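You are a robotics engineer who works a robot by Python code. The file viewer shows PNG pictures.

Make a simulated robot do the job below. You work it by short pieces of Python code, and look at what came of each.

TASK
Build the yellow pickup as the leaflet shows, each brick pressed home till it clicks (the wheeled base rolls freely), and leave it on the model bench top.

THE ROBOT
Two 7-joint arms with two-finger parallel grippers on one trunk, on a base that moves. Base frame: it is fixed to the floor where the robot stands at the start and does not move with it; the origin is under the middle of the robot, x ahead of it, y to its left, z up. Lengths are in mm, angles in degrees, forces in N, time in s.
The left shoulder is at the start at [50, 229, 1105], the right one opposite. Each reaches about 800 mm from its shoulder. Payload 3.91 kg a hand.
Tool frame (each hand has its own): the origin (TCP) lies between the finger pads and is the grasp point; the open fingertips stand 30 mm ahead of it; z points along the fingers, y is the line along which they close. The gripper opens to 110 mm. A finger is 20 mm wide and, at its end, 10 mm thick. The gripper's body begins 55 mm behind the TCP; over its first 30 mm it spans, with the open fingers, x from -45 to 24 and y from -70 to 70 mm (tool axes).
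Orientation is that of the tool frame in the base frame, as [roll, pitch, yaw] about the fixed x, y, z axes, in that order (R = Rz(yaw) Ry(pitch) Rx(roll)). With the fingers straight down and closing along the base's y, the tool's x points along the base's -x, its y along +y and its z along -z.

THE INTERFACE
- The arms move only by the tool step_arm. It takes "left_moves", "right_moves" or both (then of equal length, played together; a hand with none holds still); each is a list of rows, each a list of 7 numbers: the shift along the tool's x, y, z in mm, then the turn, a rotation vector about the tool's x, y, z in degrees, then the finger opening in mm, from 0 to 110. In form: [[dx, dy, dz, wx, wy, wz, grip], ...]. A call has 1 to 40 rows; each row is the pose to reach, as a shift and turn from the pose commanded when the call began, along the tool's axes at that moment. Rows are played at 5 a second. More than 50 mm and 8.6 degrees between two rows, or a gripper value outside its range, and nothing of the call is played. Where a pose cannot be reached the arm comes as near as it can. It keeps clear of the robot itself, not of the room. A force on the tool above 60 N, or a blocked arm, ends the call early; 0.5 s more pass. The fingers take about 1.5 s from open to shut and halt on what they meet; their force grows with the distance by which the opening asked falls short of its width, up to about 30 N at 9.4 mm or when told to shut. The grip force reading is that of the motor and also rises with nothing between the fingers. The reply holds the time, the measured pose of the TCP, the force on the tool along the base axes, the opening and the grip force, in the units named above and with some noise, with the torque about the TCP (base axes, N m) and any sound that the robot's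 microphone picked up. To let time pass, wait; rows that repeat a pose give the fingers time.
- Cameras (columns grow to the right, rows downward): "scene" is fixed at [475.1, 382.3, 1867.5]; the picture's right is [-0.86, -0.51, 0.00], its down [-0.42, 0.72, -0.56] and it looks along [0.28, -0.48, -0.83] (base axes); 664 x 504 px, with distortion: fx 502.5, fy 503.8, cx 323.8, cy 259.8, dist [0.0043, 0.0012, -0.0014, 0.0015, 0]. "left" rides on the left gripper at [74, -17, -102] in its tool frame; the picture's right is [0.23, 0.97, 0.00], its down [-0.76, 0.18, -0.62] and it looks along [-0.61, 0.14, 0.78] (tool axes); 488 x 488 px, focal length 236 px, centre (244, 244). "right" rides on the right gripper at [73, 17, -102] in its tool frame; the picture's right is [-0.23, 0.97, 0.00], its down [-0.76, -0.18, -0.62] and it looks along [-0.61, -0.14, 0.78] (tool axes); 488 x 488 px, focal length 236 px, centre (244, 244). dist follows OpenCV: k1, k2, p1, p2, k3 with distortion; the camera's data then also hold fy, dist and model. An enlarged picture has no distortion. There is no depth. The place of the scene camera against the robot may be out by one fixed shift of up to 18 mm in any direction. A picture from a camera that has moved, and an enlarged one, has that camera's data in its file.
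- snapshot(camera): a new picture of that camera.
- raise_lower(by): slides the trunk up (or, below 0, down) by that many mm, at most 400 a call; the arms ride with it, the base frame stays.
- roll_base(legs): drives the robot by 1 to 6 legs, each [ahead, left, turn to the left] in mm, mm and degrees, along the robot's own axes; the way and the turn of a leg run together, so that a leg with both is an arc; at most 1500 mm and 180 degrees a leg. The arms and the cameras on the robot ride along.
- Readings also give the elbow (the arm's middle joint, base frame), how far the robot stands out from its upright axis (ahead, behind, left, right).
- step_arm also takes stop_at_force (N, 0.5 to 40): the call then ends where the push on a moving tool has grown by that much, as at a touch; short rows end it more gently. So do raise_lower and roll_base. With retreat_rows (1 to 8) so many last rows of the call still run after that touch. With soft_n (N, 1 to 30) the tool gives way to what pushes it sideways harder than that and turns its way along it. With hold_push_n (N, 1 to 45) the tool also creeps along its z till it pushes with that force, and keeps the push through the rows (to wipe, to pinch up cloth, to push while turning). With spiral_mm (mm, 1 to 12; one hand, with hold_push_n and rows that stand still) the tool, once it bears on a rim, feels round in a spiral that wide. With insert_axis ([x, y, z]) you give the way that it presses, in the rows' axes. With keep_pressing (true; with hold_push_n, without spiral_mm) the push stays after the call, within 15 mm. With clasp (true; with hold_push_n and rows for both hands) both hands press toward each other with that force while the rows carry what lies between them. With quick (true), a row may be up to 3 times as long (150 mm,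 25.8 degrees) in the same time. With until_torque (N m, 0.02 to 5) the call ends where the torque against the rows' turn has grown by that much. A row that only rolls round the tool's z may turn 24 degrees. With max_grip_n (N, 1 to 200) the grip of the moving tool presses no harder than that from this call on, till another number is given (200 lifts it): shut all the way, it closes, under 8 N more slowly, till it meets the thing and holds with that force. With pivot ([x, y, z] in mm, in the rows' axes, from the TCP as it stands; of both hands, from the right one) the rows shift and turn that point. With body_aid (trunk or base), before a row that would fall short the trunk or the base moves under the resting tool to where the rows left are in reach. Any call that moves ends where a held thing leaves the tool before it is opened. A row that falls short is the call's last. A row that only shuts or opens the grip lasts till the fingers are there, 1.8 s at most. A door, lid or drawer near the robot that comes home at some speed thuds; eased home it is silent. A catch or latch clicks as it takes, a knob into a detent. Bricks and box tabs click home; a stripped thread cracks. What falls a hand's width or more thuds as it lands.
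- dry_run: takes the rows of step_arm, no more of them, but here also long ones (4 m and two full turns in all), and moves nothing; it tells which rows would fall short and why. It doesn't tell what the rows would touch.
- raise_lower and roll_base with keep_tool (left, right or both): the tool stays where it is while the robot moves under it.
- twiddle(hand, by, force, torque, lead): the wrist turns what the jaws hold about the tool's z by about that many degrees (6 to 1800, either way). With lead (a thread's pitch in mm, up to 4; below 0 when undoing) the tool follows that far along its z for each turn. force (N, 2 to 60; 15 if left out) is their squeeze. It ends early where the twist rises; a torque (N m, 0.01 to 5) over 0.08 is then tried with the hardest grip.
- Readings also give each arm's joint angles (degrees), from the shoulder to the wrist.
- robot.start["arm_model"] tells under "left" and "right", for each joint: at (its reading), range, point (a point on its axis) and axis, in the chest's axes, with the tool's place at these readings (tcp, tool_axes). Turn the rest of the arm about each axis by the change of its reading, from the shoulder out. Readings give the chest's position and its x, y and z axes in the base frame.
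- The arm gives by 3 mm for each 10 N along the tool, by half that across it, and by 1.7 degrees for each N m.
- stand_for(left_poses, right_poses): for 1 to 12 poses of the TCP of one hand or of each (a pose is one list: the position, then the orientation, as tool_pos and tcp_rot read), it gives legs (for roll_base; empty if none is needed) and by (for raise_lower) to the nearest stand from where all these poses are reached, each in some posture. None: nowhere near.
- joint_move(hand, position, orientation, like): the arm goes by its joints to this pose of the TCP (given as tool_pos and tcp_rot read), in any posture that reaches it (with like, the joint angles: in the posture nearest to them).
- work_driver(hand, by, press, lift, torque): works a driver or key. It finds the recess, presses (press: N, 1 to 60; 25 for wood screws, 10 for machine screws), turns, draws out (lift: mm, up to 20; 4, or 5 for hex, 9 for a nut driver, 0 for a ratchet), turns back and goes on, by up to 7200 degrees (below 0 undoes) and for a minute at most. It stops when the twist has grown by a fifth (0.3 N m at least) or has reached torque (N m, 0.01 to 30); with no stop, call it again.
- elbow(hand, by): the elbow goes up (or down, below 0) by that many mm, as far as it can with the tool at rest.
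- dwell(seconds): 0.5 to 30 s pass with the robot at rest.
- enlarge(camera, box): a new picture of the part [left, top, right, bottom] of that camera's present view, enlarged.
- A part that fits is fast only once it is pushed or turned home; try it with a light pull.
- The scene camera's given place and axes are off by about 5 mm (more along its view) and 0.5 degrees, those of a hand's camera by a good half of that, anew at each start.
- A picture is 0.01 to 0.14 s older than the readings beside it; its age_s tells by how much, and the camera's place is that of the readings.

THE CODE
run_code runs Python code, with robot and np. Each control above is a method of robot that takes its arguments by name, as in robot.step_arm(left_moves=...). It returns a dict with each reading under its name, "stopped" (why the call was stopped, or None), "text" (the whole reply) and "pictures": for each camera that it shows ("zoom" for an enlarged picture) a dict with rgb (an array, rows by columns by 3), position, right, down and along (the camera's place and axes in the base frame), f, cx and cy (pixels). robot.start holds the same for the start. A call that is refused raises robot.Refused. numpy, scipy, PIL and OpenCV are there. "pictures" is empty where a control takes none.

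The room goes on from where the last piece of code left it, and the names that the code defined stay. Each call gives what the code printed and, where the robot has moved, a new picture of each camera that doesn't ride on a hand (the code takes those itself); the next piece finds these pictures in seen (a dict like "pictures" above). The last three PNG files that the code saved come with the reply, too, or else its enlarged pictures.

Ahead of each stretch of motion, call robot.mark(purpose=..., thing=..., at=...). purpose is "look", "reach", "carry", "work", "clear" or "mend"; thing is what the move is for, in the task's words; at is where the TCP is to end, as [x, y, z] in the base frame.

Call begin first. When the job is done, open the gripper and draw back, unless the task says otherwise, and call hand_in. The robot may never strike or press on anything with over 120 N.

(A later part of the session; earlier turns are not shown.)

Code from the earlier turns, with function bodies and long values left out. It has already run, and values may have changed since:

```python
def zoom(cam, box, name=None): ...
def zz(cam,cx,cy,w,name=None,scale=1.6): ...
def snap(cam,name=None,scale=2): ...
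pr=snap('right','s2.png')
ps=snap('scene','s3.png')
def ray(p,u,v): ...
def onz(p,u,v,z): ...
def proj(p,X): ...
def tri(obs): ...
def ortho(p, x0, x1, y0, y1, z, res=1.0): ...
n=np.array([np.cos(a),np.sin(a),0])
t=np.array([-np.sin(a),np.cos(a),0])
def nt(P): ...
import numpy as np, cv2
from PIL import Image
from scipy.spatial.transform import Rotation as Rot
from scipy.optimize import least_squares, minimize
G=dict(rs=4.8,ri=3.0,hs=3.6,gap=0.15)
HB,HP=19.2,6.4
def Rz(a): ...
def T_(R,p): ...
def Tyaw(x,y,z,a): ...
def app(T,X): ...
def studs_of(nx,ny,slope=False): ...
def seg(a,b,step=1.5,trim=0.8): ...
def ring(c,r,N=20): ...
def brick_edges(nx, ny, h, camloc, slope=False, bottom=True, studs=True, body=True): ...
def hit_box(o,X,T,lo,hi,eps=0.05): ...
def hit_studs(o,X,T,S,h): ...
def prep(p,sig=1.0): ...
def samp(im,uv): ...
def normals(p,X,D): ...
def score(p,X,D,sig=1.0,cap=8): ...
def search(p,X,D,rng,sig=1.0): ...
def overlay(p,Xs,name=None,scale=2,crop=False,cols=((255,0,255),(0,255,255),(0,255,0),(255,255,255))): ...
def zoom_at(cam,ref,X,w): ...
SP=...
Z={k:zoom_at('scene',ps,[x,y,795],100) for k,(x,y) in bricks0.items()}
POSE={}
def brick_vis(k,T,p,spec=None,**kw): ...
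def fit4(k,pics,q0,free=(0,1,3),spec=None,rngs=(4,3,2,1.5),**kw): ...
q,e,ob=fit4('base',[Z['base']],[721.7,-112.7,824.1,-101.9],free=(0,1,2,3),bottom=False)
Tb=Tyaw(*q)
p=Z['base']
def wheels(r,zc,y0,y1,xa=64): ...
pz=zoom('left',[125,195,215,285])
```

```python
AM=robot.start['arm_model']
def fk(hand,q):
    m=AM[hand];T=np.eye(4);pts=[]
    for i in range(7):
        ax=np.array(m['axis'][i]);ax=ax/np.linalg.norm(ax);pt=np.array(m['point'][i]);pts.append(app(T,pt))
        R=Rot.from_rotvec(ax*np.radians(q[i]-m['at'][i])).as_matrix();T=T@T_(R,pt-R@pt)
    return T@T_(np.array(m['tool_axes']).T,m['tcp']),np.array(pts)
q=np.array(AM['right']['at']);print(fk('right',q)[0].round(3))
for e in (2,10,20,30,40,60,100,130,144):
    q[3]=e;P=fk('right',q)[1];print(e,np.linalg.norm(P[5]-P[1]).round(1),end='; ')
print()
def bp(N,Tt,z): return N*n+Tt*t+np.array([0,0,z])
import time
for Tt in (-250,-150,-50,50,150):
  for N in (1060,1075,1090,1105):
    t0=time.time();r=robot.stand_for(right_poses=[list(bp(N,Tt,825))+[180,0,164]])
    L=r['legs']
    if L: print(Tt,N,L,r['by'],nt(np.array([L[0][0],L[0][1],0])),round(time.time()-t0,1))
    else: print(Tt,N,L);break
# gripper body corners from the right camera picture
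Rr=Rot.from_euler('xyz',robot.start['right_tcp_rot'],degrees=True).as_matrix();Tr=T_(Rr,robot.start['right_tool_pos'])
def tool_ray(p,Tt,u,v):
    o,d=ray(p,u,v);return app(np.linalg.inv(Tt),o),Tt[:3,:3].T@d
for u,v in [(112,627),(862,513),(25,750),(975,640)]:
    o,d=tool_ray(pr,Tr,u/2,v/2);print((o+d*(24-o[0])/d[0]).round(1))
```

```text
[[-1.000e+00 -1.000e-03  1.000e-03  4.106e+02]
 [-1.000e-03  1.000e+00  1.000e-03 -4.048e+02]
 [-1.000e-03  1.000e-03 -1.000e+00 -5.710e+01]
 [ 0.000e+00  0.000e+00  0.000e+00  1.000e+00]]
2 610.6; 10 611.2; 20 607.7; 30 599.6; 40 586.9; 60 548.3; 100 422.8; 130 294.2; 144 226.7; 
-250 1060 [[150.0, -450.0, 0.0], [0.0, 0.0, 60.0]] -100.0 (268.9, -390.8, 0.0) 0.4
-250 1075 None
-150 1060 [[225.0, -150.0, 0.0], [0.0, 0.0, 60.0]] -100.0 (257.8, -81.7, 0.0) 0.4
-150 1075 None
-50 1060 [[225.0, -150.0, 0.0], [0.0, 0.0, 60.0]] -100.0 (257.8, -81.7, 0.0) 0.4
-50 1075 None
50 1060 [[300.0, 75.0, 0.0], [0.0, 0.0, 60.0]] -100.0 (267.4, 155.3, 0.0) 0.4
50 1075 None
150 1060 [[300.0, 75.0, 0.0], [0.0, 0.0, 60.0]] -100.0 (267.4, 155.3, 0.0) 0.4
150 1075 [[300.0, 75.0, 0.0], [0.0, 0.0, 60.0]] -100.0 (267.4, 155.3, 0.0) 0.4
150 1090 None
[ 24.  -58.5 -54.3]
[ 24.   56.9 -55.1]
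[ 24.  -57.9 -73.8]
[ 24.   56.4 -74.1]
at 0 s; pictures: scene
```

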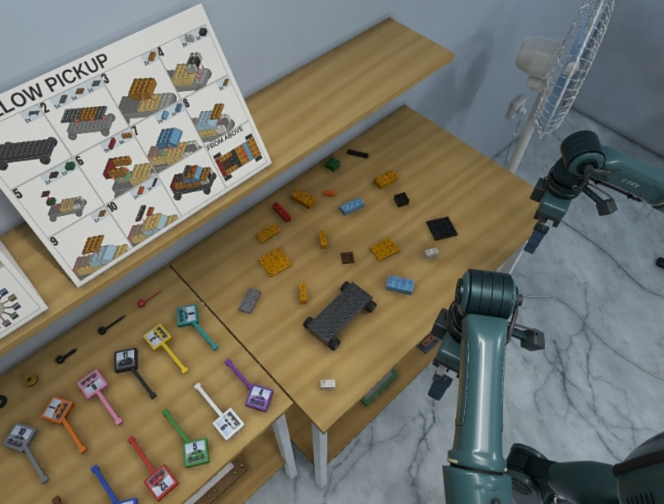

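```python
for N1,N2,T1,T2 in [(1020,700,-100,200),(1030,690,-100,200),(1010,720,-100,200),(950,820,-200,250),(930,840,-200,250),(960,820,-200,250),(900,880,-200,250)]:
    r=robot.stand_for(right_poses=[list(bp(N1,T1,825))+[180,0,164]],left_poses=[list(bp(N2,T2,825))+[180,0,164]]);L=r['legs']
    print(N1,N2,L,r['by'],nt(np.array([L[0][0],L[0][1],0])) if L else None)
RNG=np.array(AM['right']['range'])
def Rtool(yaw_x,lean=0):
    # tool x points (horizontally) along yaw_x; lean>0 tips the top of the tool toward tool x
    R=Rz(yaw_x)@np.diag([1,-1,-1.])
    return R@Rot.from_euler('y',-lean,degrees=True).as_matrix()
print(Rtool(180,20).round(2))
def ik_all(Tw,Tc,hand='right',seeds=12,rs=np.random.RandomState(0)):
    Tt=np.linalg.inv(Tc)@Tw;out=[]
    for s in range(seeds):
        q0=np.clip(np.array(AM['right']['at'])+rs.randn(7)*[30,30,40,20,50,20,120],RNG[:,0]+3,RNG[:,1]-3)
        def f(q):
            T,_=fk(hand,q);return np.r_[T[:3,3]-Tt[:3,3],200*Rot.from_matrix(T[:3,:3]@Tt[:3,:3].T).as_rotvec(),0.001*(q-q0)]
        s=least_squares(f,q0,bounds=(RNG[:,0]+2,RNG[:,1]-2),max_nfev=60)
        if np.linalg.norm(s.fun[:6])<1: out.append((s.x,app(Tc,fk(hand,s.x)[1][3])))
    return out
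Tc=T_(Rz(60-16.1),bp(262,-25,1075))
for nm,P,yw in [('model camR',bp(725,92,865),-102),('model camL',bp(725,92,865),78),('red camR',bp(1061,-15,828),-111),('red camL',bp(1061,-15,828),69)]:
    o=ik_all(T_(Rtool(yw),P),Tc,seeds=8);print(nm)
    for q,e in o: print('   ',q.round(0),nt(e))
```

```text
1020 700 [[225.0, -150.0, 0.0], [0.0, 0.0, 30.0]] -100.0 (257.8, -81.7, 0.0)
1030 690 None None None
1010 720 None None None
950 820 None None None
930 840 None None None
960 820 None None None
900 880 None None None
[[-0.94  0.    0.34]
 [ 0.    1.   -0.  ]
 [-0.34  0.   -0.94]]
model camR
    [ 130.   81. -137.  128.  -90.   81. -170.] (776.8, -200.0, 1102.9)
    [ 130.   81. -137.  128.  -90.   81. -170.] (776.8, -200.1, 1102.8)
    [ 130.   81. -137.  128.  -90.   81. -170.] (776.8, -200.1, 1102.8)
    [ 130.   81. -137.  128.  -90.   81. -170.] (776.8, -200.0, 1103.0)
    [ 130.   81. -137.  128.  -90.   81. -170.] (776.8, -200.0, 1103.0)
    [ 130.   81. -137.  128.  -90.   81. -170.] (776.8, -200.1, 1102.7)
    [ 130.   81. -137.  128.  -90.   81. -170.] (776.8, -200.1, 1102.8)
    [ 130.   81. -137.  128.  -90.   81. -170.] (776.8, -200.1, 1102.8)
model camL
    [ 84.  84. -88. 128. -93.  87.  10.] (776.6, -203.9, 1070.1)
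    [ 41.  81. -42. 128. -96.  93.   9.] (774.4, -204.3, 1039.3)
    [ 57.  83. -60. 128. -94.  90.   9.] (775.7, -204.5, 1054.0)
    [ 62.  83. -65. 128. -94.  90.   9.] (775.9, -204.4, 1057.0)
    [ 68.  84. -71. 128. -94.  89.  10.] (776.2, -204.3, 1060.7)
    [ 70.  84. -73. 128. -94.  89.  10.] (776.3, -204.3, 1062.3)
    [ 29.  78. -28. 128. -97.  97.   9.] (771.8, -203.0, 1019.9)
    [ 116.   83. -122.  128.  -91.   83.   10.] (776.9, -202.2, 1089.6)
red camR
red camL
    [  47.   53.   10.   42. -155.  104.  -68.] (775.5, -92.5, 964.1)
    [ 74.  72. -78.  42. -91.  84. -56.] (791.1, -144.1, 1048.1)
    [  64.   71.  -58.   42. -101.   88.  -56.] (789.3, -143.3, 1031.7)
    [  94.   71. -114.   42.  -74.   78.  -57.] (793.0, -139.0, 1075.1)
    [  63.   70.  -56.   42. -102.   88.  -56.] (789.1, -143.0, 1029.9)
    [  88.   72. -102.   42.  -80.   80.  -56.] (792.5, -141.6, 1066.5)
at 0 s; pictures: scene
```

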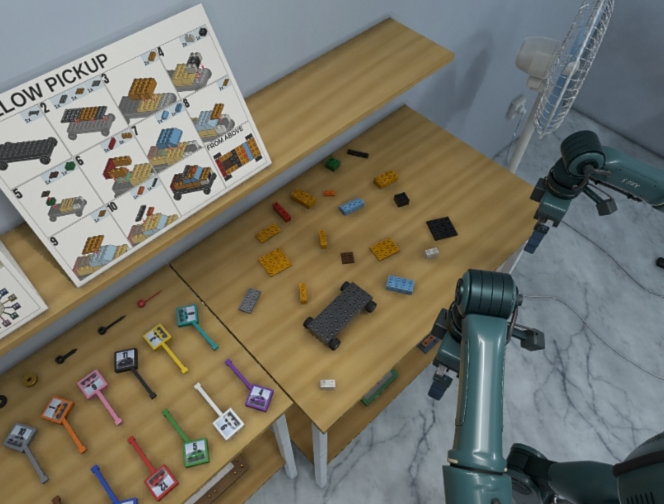

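```python
rs_=[robot.snapshot(camera='right') for _ in range(8)]
print(rs_[0].keys())
print(np.array([r['pictures']['right']['position'] for r in rs_]))
if 'right_tool_pos' in rs_[0]: print(np.array([list(r['right_tool_pos'])+list(r['right_tcp_rot']) for r in rs_]))
print(np.array([r['pictures']['right']['along'] for r in rs_]))
# keep far views for calibration
cal0=dict(right=zoom('right',[195,215,375,295]),left=zoom('left',[20,150,260,270]))
tgt=bp(260,-25,0);th=np.radians(43.9)
V=np.array([[np.sin(th),-(1-np.cos(th))],[1-np.cos(th),np.sin(th)]])/th
al=np.linalg.solve(V,tgt[:2]);print(tgt,al)
robot.mark(purpose='reach',thing='grey 2x4 plate',at=[934,-42,825])
r=robot.raise_lower(by=-45);print(r['stopped'])
r=robot.roll_base(legs=[[float(al[0]),float(al[1]),43.9]]);print(r['text'])
```

```text
dict_keys(['stopped', 'text', 'taken', 'pictures'])
[[ 335.4 -386.6 1150.5]
 [ 335.4 -386.6 1150.5]
 [ 335.4 -386.6 1150.5]
 [ 335.4 -386.6 1150.5]
 [ 335.4 -386.6 1150.5]
 [ 335.4 -386.6 1150.5]
 [ 335.4 -386.6 1150.5]
 [ 335.4 -386.6 1150.5]]
[[ 0.6082 -0.1418 -0.781 ]
 [ 0.6082 -0.1418 -0.781 ]
 [ 0.6082 -0.1418 -0.781 ]
 [ 0.6082 -0.1418 -0.781 ]
 [ 0.6082 -0.1418 -0.781 ]
 [ 0.6082 -0.1418 -0.781 ]
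 [ 0.6082 -0.1418 -0.781 ]
 [ 0.6082 -0.1418 -0.781 ]]
[242.86971375 -96.12128871   0.        ] [ 194.04614042 -184.41552987]
None
time_s: 3.7
left_tool_pos: [563.5, 226.2, 1079.8]
left_tcp_rot: [180.0, -0.1, -136.5]
left_wrist_force: [-0.8, 0.5, 0.3]
left_moment: [0.01, -0.04, 0.0]
left_grip_width: 109.9
left_grip_force: 0.1
left_joint angles: [112.7, 10.5, -83.1, 75.0, -70.5, 105.8, -111.3]
left_elbow: [295.4, 329.3, 1180.7]
right_tool_pos: [813.4, -102.3, 1003.2]
right_tcp_rot: [179.9, 0.0, -136.5]
right_wrist_force: [-0.5, -0.2, 0.0]
right_moment: [-0.05, -0.03, -0.02]
right_grip_width: 109.9
right_grip_force: 0.0
right_joint angles: [87.1, 71.9, -61.9, 100.1, -86.2, 115.0, -151.2]
right_elbow: [713.2, -353.9, 1065.2]
trunk travel left (down, up): [-281.0, 222.0]
robot x, y, heading: [235.6, -91.8, 43.5]
stands out: [500.0, 295.0, 329.0, 583.0]
chest position: [238.6, -91.6, 1061.7]
chest axes: [[0.7253, 0.6885, 0.0003], [-0.6885, 0.7253, -0.0003], [-0.0004, 0.0, 1.0]]
at 4 s; pictures: scene, 081_zoom.png, 082_zoom.png
```

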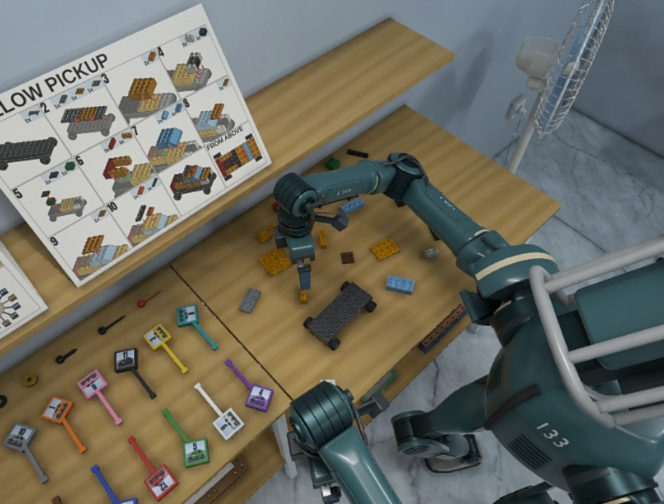

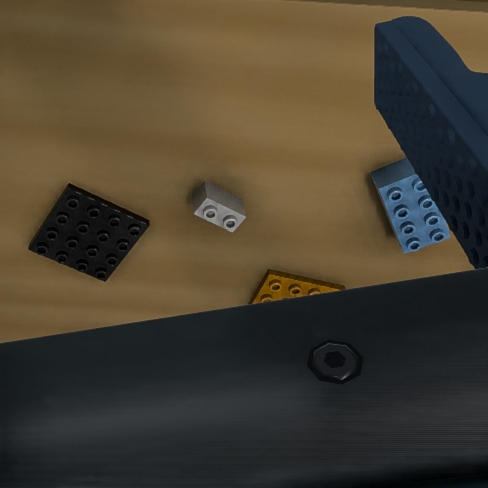

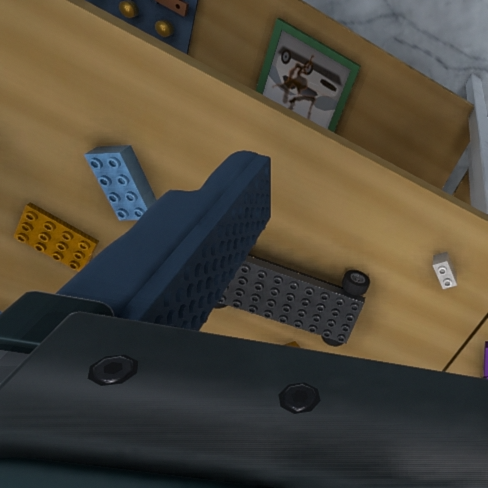

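```python
LAST=r
def Tof(r,h='right'): return T_(Rot.from_euler('xyz',r[h+'_tcp_rot'],degrees=True).as_matrix(),r[h+'_tool_pos'])
def Tcam(p): return T_(np.array([p['right'],p['down'],p['along']]).T,p['position'])
p1=snap('right','s1.png');pl1=snap('left','s2.png')
X0=np.linalg.inv(Tof(robot.start))@Tcam(pr);X1=np.linalg.inv(Tof(LAST))@Tcam(p1)
print(X0.round(4),X1.round(4),sep='\n')
print(robot.snapshot(camera='right')['taken'])
ps1=snap('scene','s3.png')
```

```text
[[-2.286000e-01 -7.614000e-01 -6.066000e-01  7.529090e+01]
 [ 9.735000e-01 -1.784000e-01 -1.429000e-01  1.843170e+01]
 [ 5.000000e-04 -6.232000e-01  7.821000e-01 -1.015316e+02]
 [ 0.000000e+00  0.000000e+00  0.000000e+00  1.000000e+00]]
[[-2.245000e-01 -7.612000e-01 -6.084000e-01  7.297740e+01]
 [ 9.745000e-01 -1.739000e-01 -1.421000e-01  1.828590e+01]
 [ 2.300000e-03 -6.248000e-01  7.809000e-01 -1.024682e+02]
 [ 0.000000e+00  0.000000e+00  0.000000e+00  1.000000e+00]]
at 4 s; pictures: s1.png, s2.png, s3.png
```

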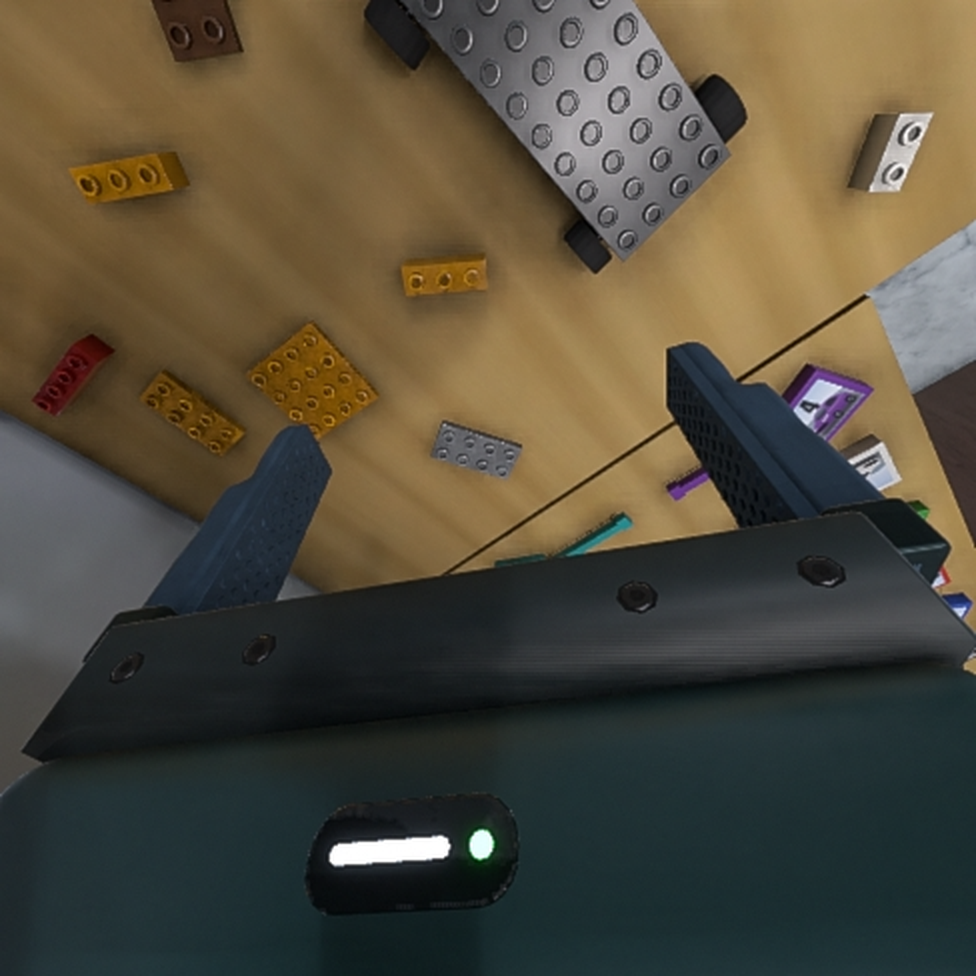

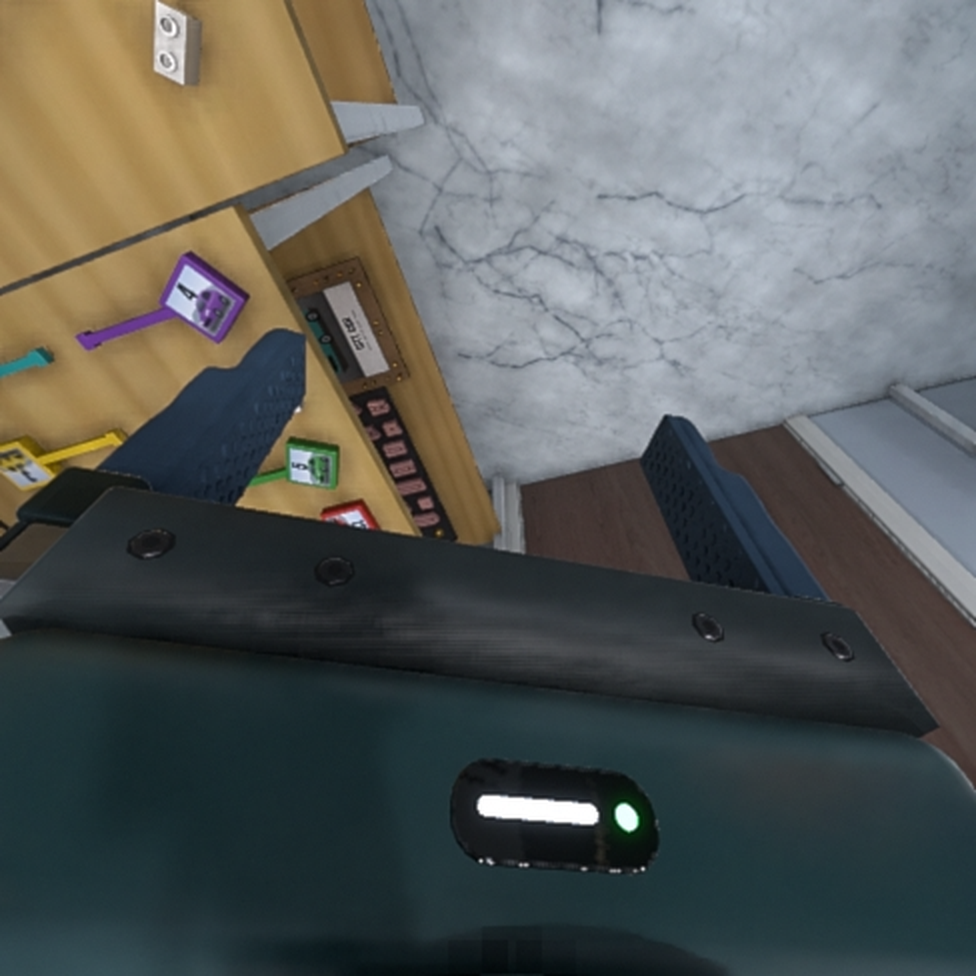

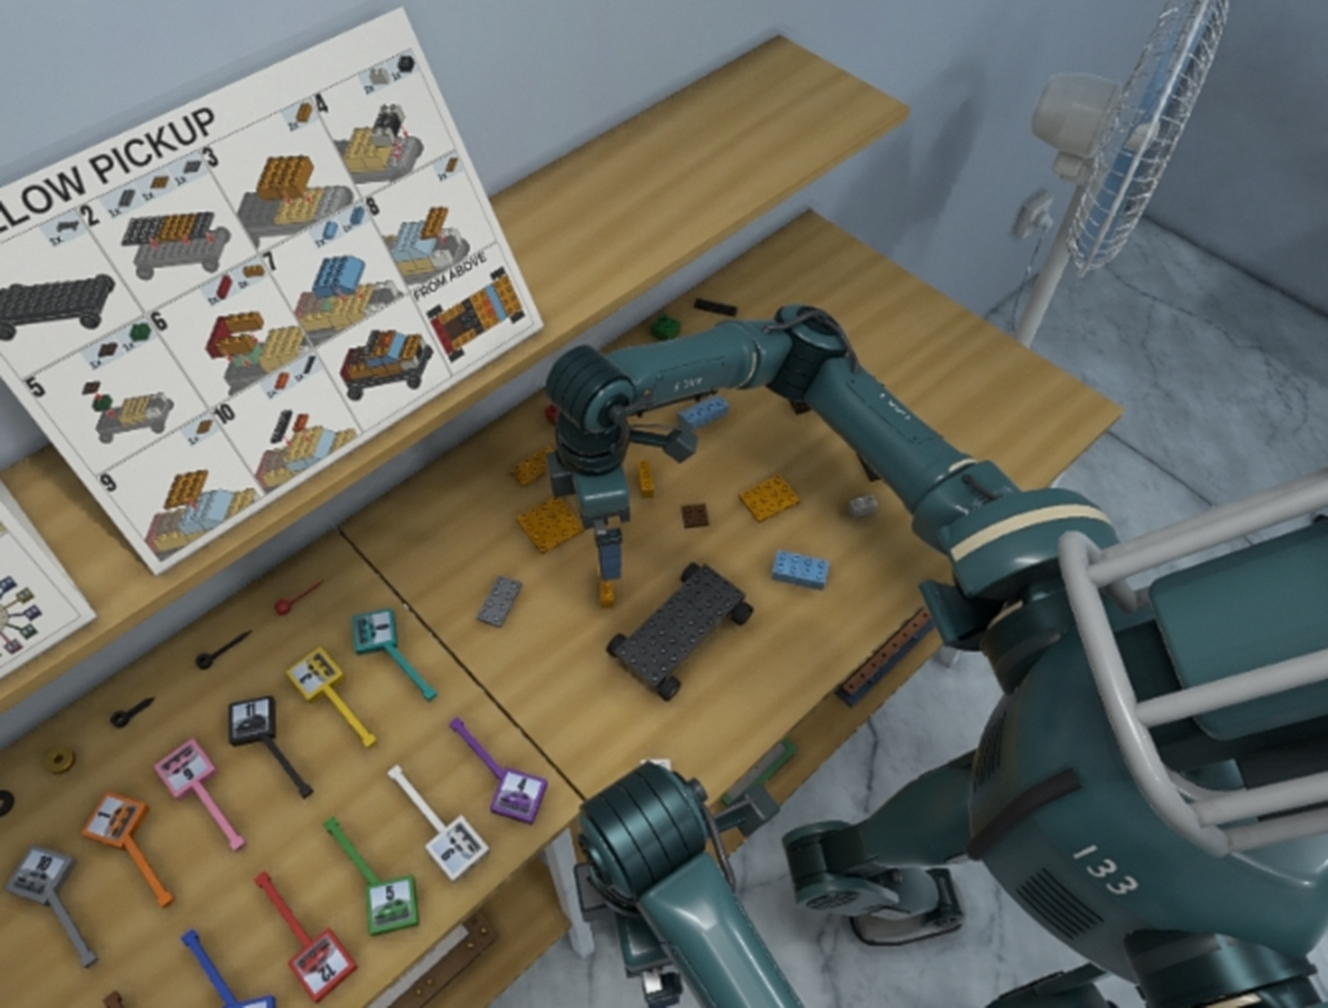

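```python
def coarse(k,p,q0,span=8,step=1.0,spec=None,sig=2.0,**kw):
    T=Tyaw(*q0);P,D,K=brick_vis(k,T,p,spec,**kw);P=P[::2];D=D[::2];X=app(T,P);Dw=D@T[:3,:3].T
    gx,gy=prep(p,sig);uv,N=normals(p,X,Dw)
    g=np.arange(-span,span+.01,step);best=(-1,0,0)
    Jx=proj(p,X+[1,0,0])-uv;Jy=proj(p,X+[0,1,0])-uv
    dx,dy=[a.ravel() for a in np.meshgrid(g,g)]
    Q=uv[None]+dx[:,None,None]*Jx[None]+dy[:,None,None]*Jy[None]
    s=np.linalg.norm(samp(gx,Q)*N[None,:,:1]+samp(gy,Q)*N[None,:,1:],axis=2);s=np.tanh(s/4).mean(1)
    i=s.argmax();q=np.array(q0,float);q[0]+=dx[i];q[1]+=dy[i];return q
def zoom_obj(cam,ref,k,q,margin=14,minw=None):
    nx,ny,h=SP[k];C=np.array([[sx*(nx*8+margin),sy*(ny*8+margin),z] for sx in(-1,1) for sy in(-1,1) for z in (0,h+4)])
    uv=proj(ref,app(Tyaw(*q),C));c=(uv.min(0)+uv.max(0))/2;w=min(max((uv.max(0)-uv.min(0)).max(),minw or 82),488)
    c=np.clip(c,w/2,488-w/2);return zoom(cam,[float(c[0]-w/2),float(c[1]-w/2),float(c[0]+w/2),float(c[1]+w/2)])
OBS=[]  # (view id, object, picture, P, uv, N, w)
VIEWS={'scene':dict(cam='scene',Tc=Tcam(ps))}
for k in SP:
    kw=dict(bottom=False) if k=='base' else {}
    q,e,ob=fit4(k,[Z[k]],POSE[k],rngs=(2,1.5),**kw);OBS.append(('scene',k)+ob[0][:5])
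VIEWS['r0']=dict(cam='right',Tc=Tcam(pr),Tt=Tof(robot.start));VIEWS['r1']=dict(cam='right',Tc=Tcam(p1),Tt=Tof(LAST))
ims=[];cand=[]
for vid,k,p in [('r0','blk44',cal0['right']),('r0','whB',cal0['right'])]+[('r1',k,zoom_obj('right',p1,k,POSE[k])) for k in ('base','whA','y13a','y13b','red','y24p','grey','y44')]:
    kw=dict(bottom=False) if k=='base' else {}
    q=coarse(k,p,POSE[k],span=7.5,step=0.75,**kw);q,e,ob=fit4(k,[p],q,free=(0,1,2,3),rngs=(5,4,3,2,1.5),**kw)
    print(vid,k,(q-POSE[k]).round(1),round(e,2));cand.append((vid,k)+ob[0][:5])
    ims.append(overlay(p,[app(Tyaw(*q),ob[0][1])],scale=2,crop=300))
ims+=[ims[0]*0]*2
Image.fromarray(np.vstack([np.hstack(ims[i*4:i*4+4]) for i in range(3)])).save('s1.png')
```

```text
r0 blk44 [-2.7 -1.8  6.  -0.1] 0.39
r0 whB [-2.1 -1.3  5.5  0.1] 0.23
r1 base [-3.7 -4.3 -2.3 -0.1] 0.37
r1 whA [-5.8  0.3  3.6 -0. ] 0.42
r1 y13a [-4.7 -1.2  4.4  0.1] 0.45
r1 y13b [-4.2 -2.1  4.3 -0. ] 0.34
r1 red [-2.7 -2.7  3.8  0. ] 0.54
r1 y24p [-5.9 -1.2  7.3  0. ] 0.25
r1 grey [-6.  -1.7  7.3  0.1] 0.28
r1 y44 [-6.  -1.4  7.4 -0. ] 0.25
at 4 s; pictures: s1.png
```

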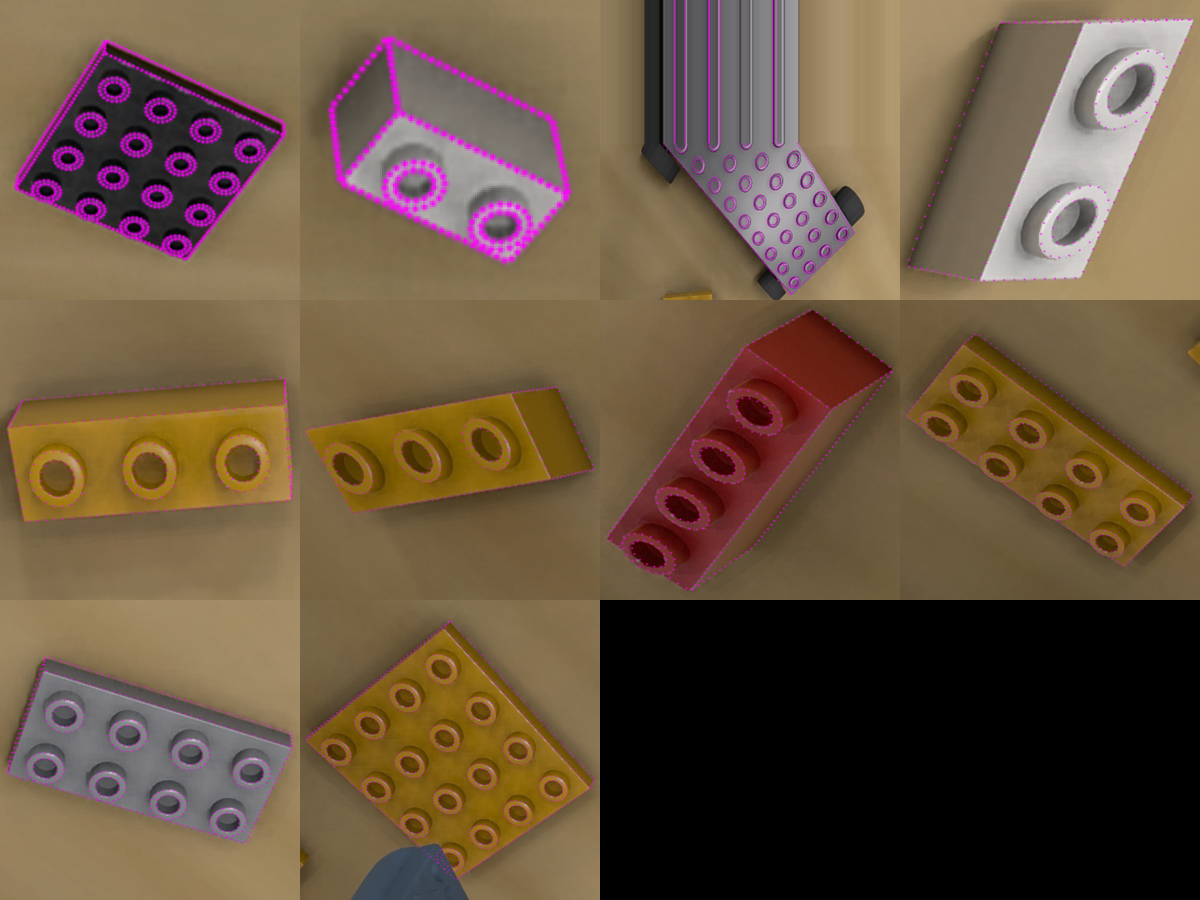

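```python
def withcam(p,Tc):
    q=dict(p);q['position']=Tc[:3,3];q['right']=Tc[:3,0];q['down']=Tc[:3,1];q['along']=Tc[:3,2];return q
def dT(x): return T_(Rot.from_rotvec(np.radians(x[3:6])).as_matrix(),x[:3])
def deform(k,P,K,g):
    # g: dHB,dHP,dhs,drs,dri,dgap
    nx,ny,h=SP[k];dh=0 if k=='base' else (g[0] if h>10 else g[1]);Q=P.copy();st=K<2
    S=np.array(studs_of(nx,ny,k=='slope'));i=np.linalg.norm(P[st,None,:2]-S[None],axis=2).argmin(1)
    d=P[st,:2]-S[i];d/=np.linalg.norm(d,axis=1)[:,None]
    Q[st,:2]+=d*np.where(K[st]==0,g[3],g[4])[:,None];Q[st,2]+=dh+g[2]
    b=~st;Q[b,2]*=(h+dh)/h;Q[b,0]*=1-g[5]/(nx*8);Q[b,1]*=1-g[5]/(ny*8)
    return Q
def mkobs(vid,k,p,q,**kw):
    if k=='base': kw['bottom']=False
    q,e,ob=fit4(k,[p],q,**kw);p,P,uv,N,w,K=ob[0];m=w>0
    if k=='base': m&=K<3
    P,uv,N,w,K=P[m],uv[m],N[m],w[m],K[m]
    if len(P)>260: i=np.random.RandomState(0).choice(len(P),260,replace=False);P,uv,N,w,K=P[i],uv[i],N[i],w[i],K[i]
    B=[deform(k,P,K,np.eye(6)[j])-P for j in range(6)]
    return dict(v=vid,k=k,p=p,P=P,uv=uv,N=N,w=w,K=K,B=np.array(B),q=q,e=e,G=(HB,HP,G['hs'],G['rs'],G['ri'],G['gap']))
OBS=[mkobs('scene',k,Z[k],POSE[k],rngs=(2,1.5)) for k in SP]
for c in cand:
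    vid,k,p=c[:3];kw=dict(bottom=False) if k=='base' else {}
    q0=POSE[k]+([-5.5,-1.5,3,0] if vid=='r1' else [-2.5,-1.5,5.5,0])
    OBS.append(mkobs(vid,k,p,coarse(k,p,q0,span=4,step=0.5,**kw),free=(0,1,2,3),rngs=(4,3,2,1.5)))
    print(k,(OBS[-1]['q']-POSE[k]).round(1),round(OBS[-1]['e'],2))
XN=(X0+X1)/2;XN[:3,:3]=Rot.from_matrix(XN[:3,:3]).as_matrix()
from scipy.sparse import lil_matrix
def BA(geo=True):
    ks=list(SP);vs=[v for v in VIEWS if v!='scene'];G0=np.array([HB,HP,G['hs'],G['rs'],G['ri'],G['gap']])
    x0=np.r_[np.zeros(12),798,827,G0,np.concatenate([POSE[k][[0,1,3]] for k in ks]),np.zeros(6*len(vs))]
    def cams(x):
        C={'scene':VIEWS['scene']['Tc']@dT(x[:6])}
        for i,v in enumerate(vs): C[v]=VIEWS[v]['Tt']@dT(x[20+3*len(ks)+6*i:][:6])@XN@dT(x[6:12])
        return C
    def pose(x,k): a=x[20+3*ks.index(k):][:3];return np.array([a[0],a[1],x[13] if k=='base' else x[12],a[2]])
    def f(x,sep=False):
        C=cams(x);R=[]
        for o in OBS:
            P=o['P']+np.tensordot(x[14:20]-np.array(o['G']),o['B'],1)
            R.append(o['w']*((proj(withcam(o['p'],C[o['v']]),app(Tyaw(*pose(x,o['k'])),P))-o['uv'])*o['N']).sum(1))
        if sep: return R
        R=np.concatenate(R);R=np.sign(R)*np.sqrt(0.25*np.log1p(R*R/0.25))
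        pri=np.r_[x[:3]/10,x[3:6]/0.5,x[6:9]/3,x[9:12]/0.3,(x[14:20]-G0)/(2 if geo else 0.001)]
        for i,v in enumerate(vs): pri=np.r_[pri,x[20+3*len(ks)+6*i:][:6]/(VIEWS[v].get('s',1)*np.array([.3,.3,.3,.08,.08,.08]))]
        return np.r_[R,pri*1.0]
    s=least_squares(f,x0,x_scale='jac',max_nfev=25);x=s.x
    print('scene',x[:6].round(2),'X',x[6:12].round(2),'table',x[12].round(2),'deck',(x[13]+6.4).round(2),'geo',x[14:20].round(2))
    for i,v in enumerate(vs): print(v,x[20+3*len(ks)+6*i:][:6].round(2))
    print([(o['v'],o['k'],round(float(np.median(np.abs(r))),2)) for o,r in zip(OBS,f(x,True)) if np.median(np.abs(r))>0.35])
    return dict(x=x,C=cams(x),X=XN@dT(x[6:12]),pose={k:pose(x,k) for k in ks})
t0=time.time();ba=BA();print(time.time()-t0);print(ba['X'].round(3))
```

```text
blk44 [-2.7 -1.8  6.  -0.1] 0.39
whB [-2.1 -1.3  5.5  0.1] 0.23
base [-3.7 -4.1  2.2 -0. ] 0.44
whA [-5.8  0.4  3.5  0. ] 0.42
y13a [-4.7 -1.2  4.4  0.1] 0.45
y13b [-4.2 -2.1  4.3 -0. ] 0.34
red [-2.9 -2.6  4.   0. ] 0.57
y24p [-5.9 -1.2  7.3  0. ] 0.25
grey [-6.  -1.7  7.3  0.1] 0.28
y44 [-6.  -1.4  7.4 -0. ] 0.25
scene [ 5.69  2.1   3.57  0.3   0.06 -0.04] X [-1.95  0.81  0.02  0.27 -0.04 -0.07] table 801.86 deck 833.26 geo [18.7   5.71  4.25  4.6   2.91  0.26]
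r0 [ 0.02 -0.    0.11 -0.04  0.05  0.04]
r1 [-0.03 -0.02 -0.11  0.04 -0.03 -0.04]
[('r1', 'base', 0.45), ('r1', 'whA', 0.35)]
8.509443521499634
[[-2.26000e-01 -7.64000e-01 -6.04000e-01  7.39460e+01]
 [ 9.74000e-01 -1.76000e-01 -1.42000e-01  1.63100e+01]
 [ 3.00000e-03 -6.20000e-01  7.84000e-01 -1.02491e+02]
 [ 0.00000e+00  0.00000e+00  0.00000e+00  1.00000e+00]]
at 4 s; pictures: none, as the robot has not moved
```

```python
src2=r'''
def Ttip(x,y,z,yaw,lean=0):
    R=Rtool(yaw,lean);return T_(R,np.array([x,y,z])-30*R[:,2])
def tipof(T):
    R=T[:3,:3];p=T[:3,3]+30*R[:,2];yaw=np.degrees(np.arctan2(R[1,1],R[0,1]))+90
    h=Rz(yaw)[:,0];lean=np.degrees(np.arctan2(-R[:,2]@h,-R[2,2]))
    return np.array([*p,yaw,lean])
def near(a,b): return b+(a-b+180)%360-180
def rows_of(Ts,gs,T0):
    Ti=np.linalg.inv(T0);rows=[]
    for T,g in zip(Ts,gs):
        D=Ti@T;rows.append([*map(float,D[:3,3]),*map(float,np.degrees(Rot.from_matrix(D[:3,:3]).as_rotvec())),float(np.clip(g,0,110))])
    return rows
def path(wps,vmax=42,wmax=8.0,blend=25,nmin=3,ramp=2.0):
    # wps: [x,y,z,yaw,lean,grip] of the fingertips; starts from the commanded pose
    s0=np.r_[tipof(ST['cmd']),ST['grip']];s0[3]=near(s0[3],ST['yaw'])
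    W=np.array([s0]+[list(w) for w in wps],float)
    L=np.maximum(np.maximum(np.linalg.norm(np.diff(W[:,:3],axis=0),axis=1),np.hypot(np.diff(W[:,3]),np.diff(W[:,4]))*vmax/wmax),0.5)
    S=np.r_[0,np.cumsum(L)];pts=[W[0]]
    for i in range(1,len(W)-1):
        b=min(blend,0.5*L[i-1],0.5*L[i]);A=W[i]+(W[i-1]-W[i])*b/L[i-1];B=W[i]+(W[i+1]-W[i])*b/L[i]
        for u in np.linspace(0,1,9): pts.append((1-u)**2*A+2*u*(1-u)*W[i]+u*u*B)
    pts.append(W[-1]);pts=np.array(pts)
    dl=np.maximum(np.maximum(np.linalg.norm(np.diff(pts[:,:3],axis=0),axis=1),np.hypot(np.diff(pts[:,3]),np.diff(pts[:,4]))*vmax/wmax),1e-6)
    S=np.r_[0,np.cumsum(dl)]
    for N in range(nmin,80):
        i=np.arange(N)+0.5;v=np.minimum(1,np.minimum(i,N-i)/ramp)
        if S[-1]*v.max()/v.sum()<=vmax: break
    s=np.cumsum(v)/v.sum()*S[-1]
    Q=np.stack([np.interp(s,S,pts[:,j]) for j in range(6)],-1)
    Ts=[Ttip(*q[:5]) for q in Q]
    # fade out any sideways tilt of the start pose
    E=np.linalg.inv(Ttip(*s0[:5]))@ST['cmd'];rv=Rot.from_matrix(E[:3,:3]).as_rotvec()
    Ts=[T@T_(Rot.from_rotvec(rv*(1-u/S[-1])).as_matrix(),E[:3,3]*(1-u/S[-1])) for T,u in zip(Ts,s)]
    return Ts,list(Q[:,5]),Q[-1,3]
def brief(r):
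    T=Tof(r);tp=tipof(T)
    ex=[l for l in r['text'].split('\n') if not l.startswith(('left_','right_','time_s','trunk','robot x','stands','chest'))]
    print('t',r['time_s'],'tip',tp.round(2),'err',(T[:3,3]-ST['cmd'][:3,3]).round(1),'F',r['right_wrist_force'],'M',r['right_moment'],'w',r['right_grip_width'],r['right_grip_force'],'| stop:',r['stopped'],ex)
def play(Ts,gs,yaw=None,quiet=False,**kw):
    global LAST
    r=robot.step_arm(right_moves=rows_of(Ts,gs,ST['cmd']),**kw);LAST=r
    ST['cmd']=Ts[-1].copy();ST['grip']=gs[-1]
    if yaw is not None: ST['yaw']=yaw
    if not quiet: brief(r)
    LOG.append((Ts[-1].copy(),{k:v for k,v in r.items() if k!='pictures'}))
    return r
def go(wps,dry=False,pk={},**kw):
    Ts,gs,yaw=path(wps,**pk)
    if dry: print(len(Ts),robot.dry_run(right_moves=rows_of(Ts,gs,ST['cmd']))['text']);return
    r=play(Ts,gs,yaw,**kw);print('   rows',len(Ts),'q',r['right_joint angles'],'elbow',nt(np.array(r['right_elbow'])));return r
def tcp_at(w): return [round(float(v),1) for v in Ttip(*w[:5])[:3,3]]
'''
open('lib2.py','w').write(src2);exec(src2)
LOG=[]
for k in SP: POSE[k]=ba['pose'][k].copy()
ZT=801.5
Tm=Tof(LAST);tp=tipof(Tm);print(tp)
ST=dict(cmd=Ttip(*tp[:3],tp[3],0),grip=110,yaw=near(tp[3],223))
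g=POSE['grey'];print(g)
wp=[[845,-86,875,205,0,92],[g[0],g[1],ZT+32,near(g[3],190),0,82]]
go(wp,dry=True)
robot.mark(purpose='reach',thing='grey 2x4 plate',at=tcp_at([g[0],g[1],ZT+1,190,0]))
r=go(wp);print(r['pictures'].keys())
p2=snap('right','s1.png');print((np.linalg.inv(Tof(LAST))@Tcam(p2)).round(4))
```

```text
[ 8.13363958e+02 -1.02262020e+02  9.73200046e+02  2.23500000e+02
  4.86178147e-17]
[ 927.3061293   -47.43126387  801.85957582 -169.54344375]
7 every row is in reach
t 5.5 tip [ 9.2939e+02 -4.7070e+01  8.3440e+02  1.9060e+02 -2.0000e-01] err [2.2 0.3 0.9] F [0.1, 0.3, 0.3] M [-0.02, 0.04, 0.0] w 82.7 0.0 | stop: None ["right joints allow a turn about the tool's z of: [310.0, -30.0]"]
   rows 7 q [76.5, 56.0, -68.6, 67.7, -100.6, 96.6, -137.4] elbow (783.4, -60.9, 1024.6)
dict_keys([])
[[-2.274000e-01 -7.620000e-01 -6.063000e-01  7.370300e+01]
 [ 9.739000e-01 -1.779000e-01 -1.416000e-01  1.868580e+01]
 [-1.000000e-04 -6.227000e-01  7.824000e-01 -1.018109e+02]
 [ 0.000000e+00  0.000000e+00  0.000000e+00  1.000000e+00]]
at 5 s; pictures: scene, s1.png
```

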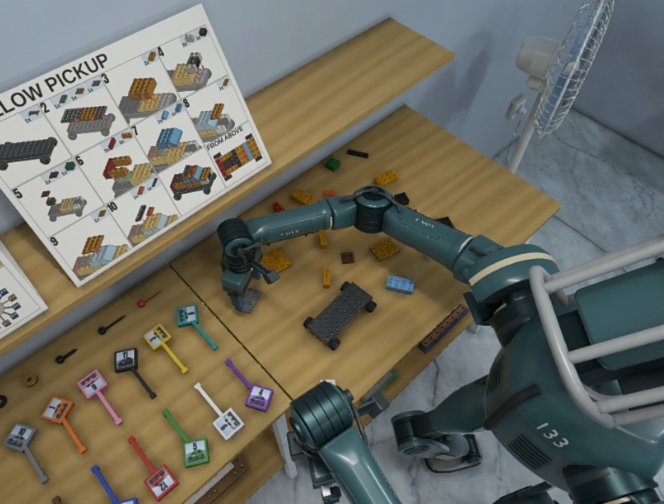

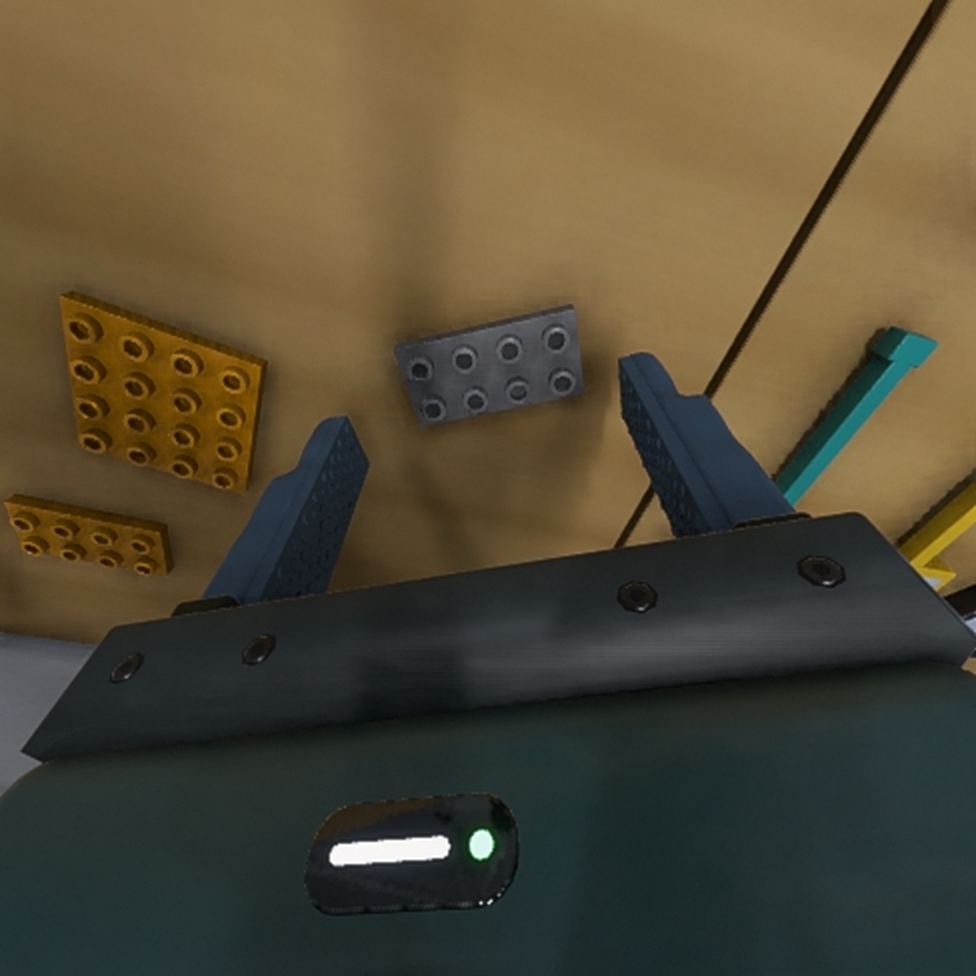

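```python
np.set_printoptions(suppress=True,linewidth=200)
XC=ba['X']
VIEWS['r2']=dict(cam='right',Tc=Tcam(p2),Tt=Tof(LAST))
for v in ('r0','r1','r2'): VIEWS[v]['s']=2
ims=[]
for k in ('grey','y44','y24p'):
    p=zoom_obj('right',p2,k,POSE[k],margin=8);pp=withcam(p,Tof(LAST)@XC)
    o=mkobs('r2',k,pp,coarse(k,pp,POSE[k],span=4,step=0.4),free=(0,1,2,3),rngs=(5,4,3,2,2));OBS.append(o)
    print(k,(o['q']-POSE[k]).round(2),round(o['e'],2))
    if k=='grey': overlay(pp,[app(Tyaw(*o['q']),o['P'])],'s1.png',scale=2)
ba=BA();print(ba['X'].round(3))
XC=ba['X']
def fing(w,zs=(30,10)):
    L=[]
    for s in(-1,1):
        y=s*w/2;y2=s*(w/2+10)
        for a,b in [((-10,y,30),(10,y,30)),((10,y,30),(10,y2,30)),((10,y,30),(10,y,5)),((-10,y,30),(-10,y,5)),((10,y2,30),(10,y2,15))]: L.append(seg(a,b,1,0)[0])
    return np.vstack(L)
fa=zoom('right',[130,190,212,272]);fb=zoom('right',[285,160,367,242])
overlay(withcam(fa,XC),[fing(82.3)],'s2.png');overlay(withcam(fb,XC),[fing(82.3)],'s3.png');
```

```text
grey [-1.03  0.53 -0.65  0.03] 0.36
y44 [-0.98  0.03 -0.66 -0.02] 0.41
y24p [-0.37 -0.77 -0.94 -0.14] 0.42
scene [ 5.74  2.74  2.27  0.27  0.01 -0.12] X [-0.51  1.61  0.62  0.29  0.03 -0.13] table 802.09 deck 833.53 geo [18.73  5.81  4.25  4.61  2.91  0.26]
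r0 [ 0.2  -0.05  0.07 -0.03  0.1   0.05]
r1 [ 0.    0.03 -0.38  0.05 -0.07 -0.06]
r2 [-0.26 -0.01  0.29 -0.04  0.06 -0.03]
[('r1', 'base', 0.45)]
[[  -0.225   -0.765   -0.604   72.646]
 [   0.974   -0.175   -0.141   17.485]
 [   0.002   -0.62     0.785 -102.518]
 [   0.       0.       0.       1.   ]]
at 5 s; pictures: s1.png, s2.png, s3.png
```

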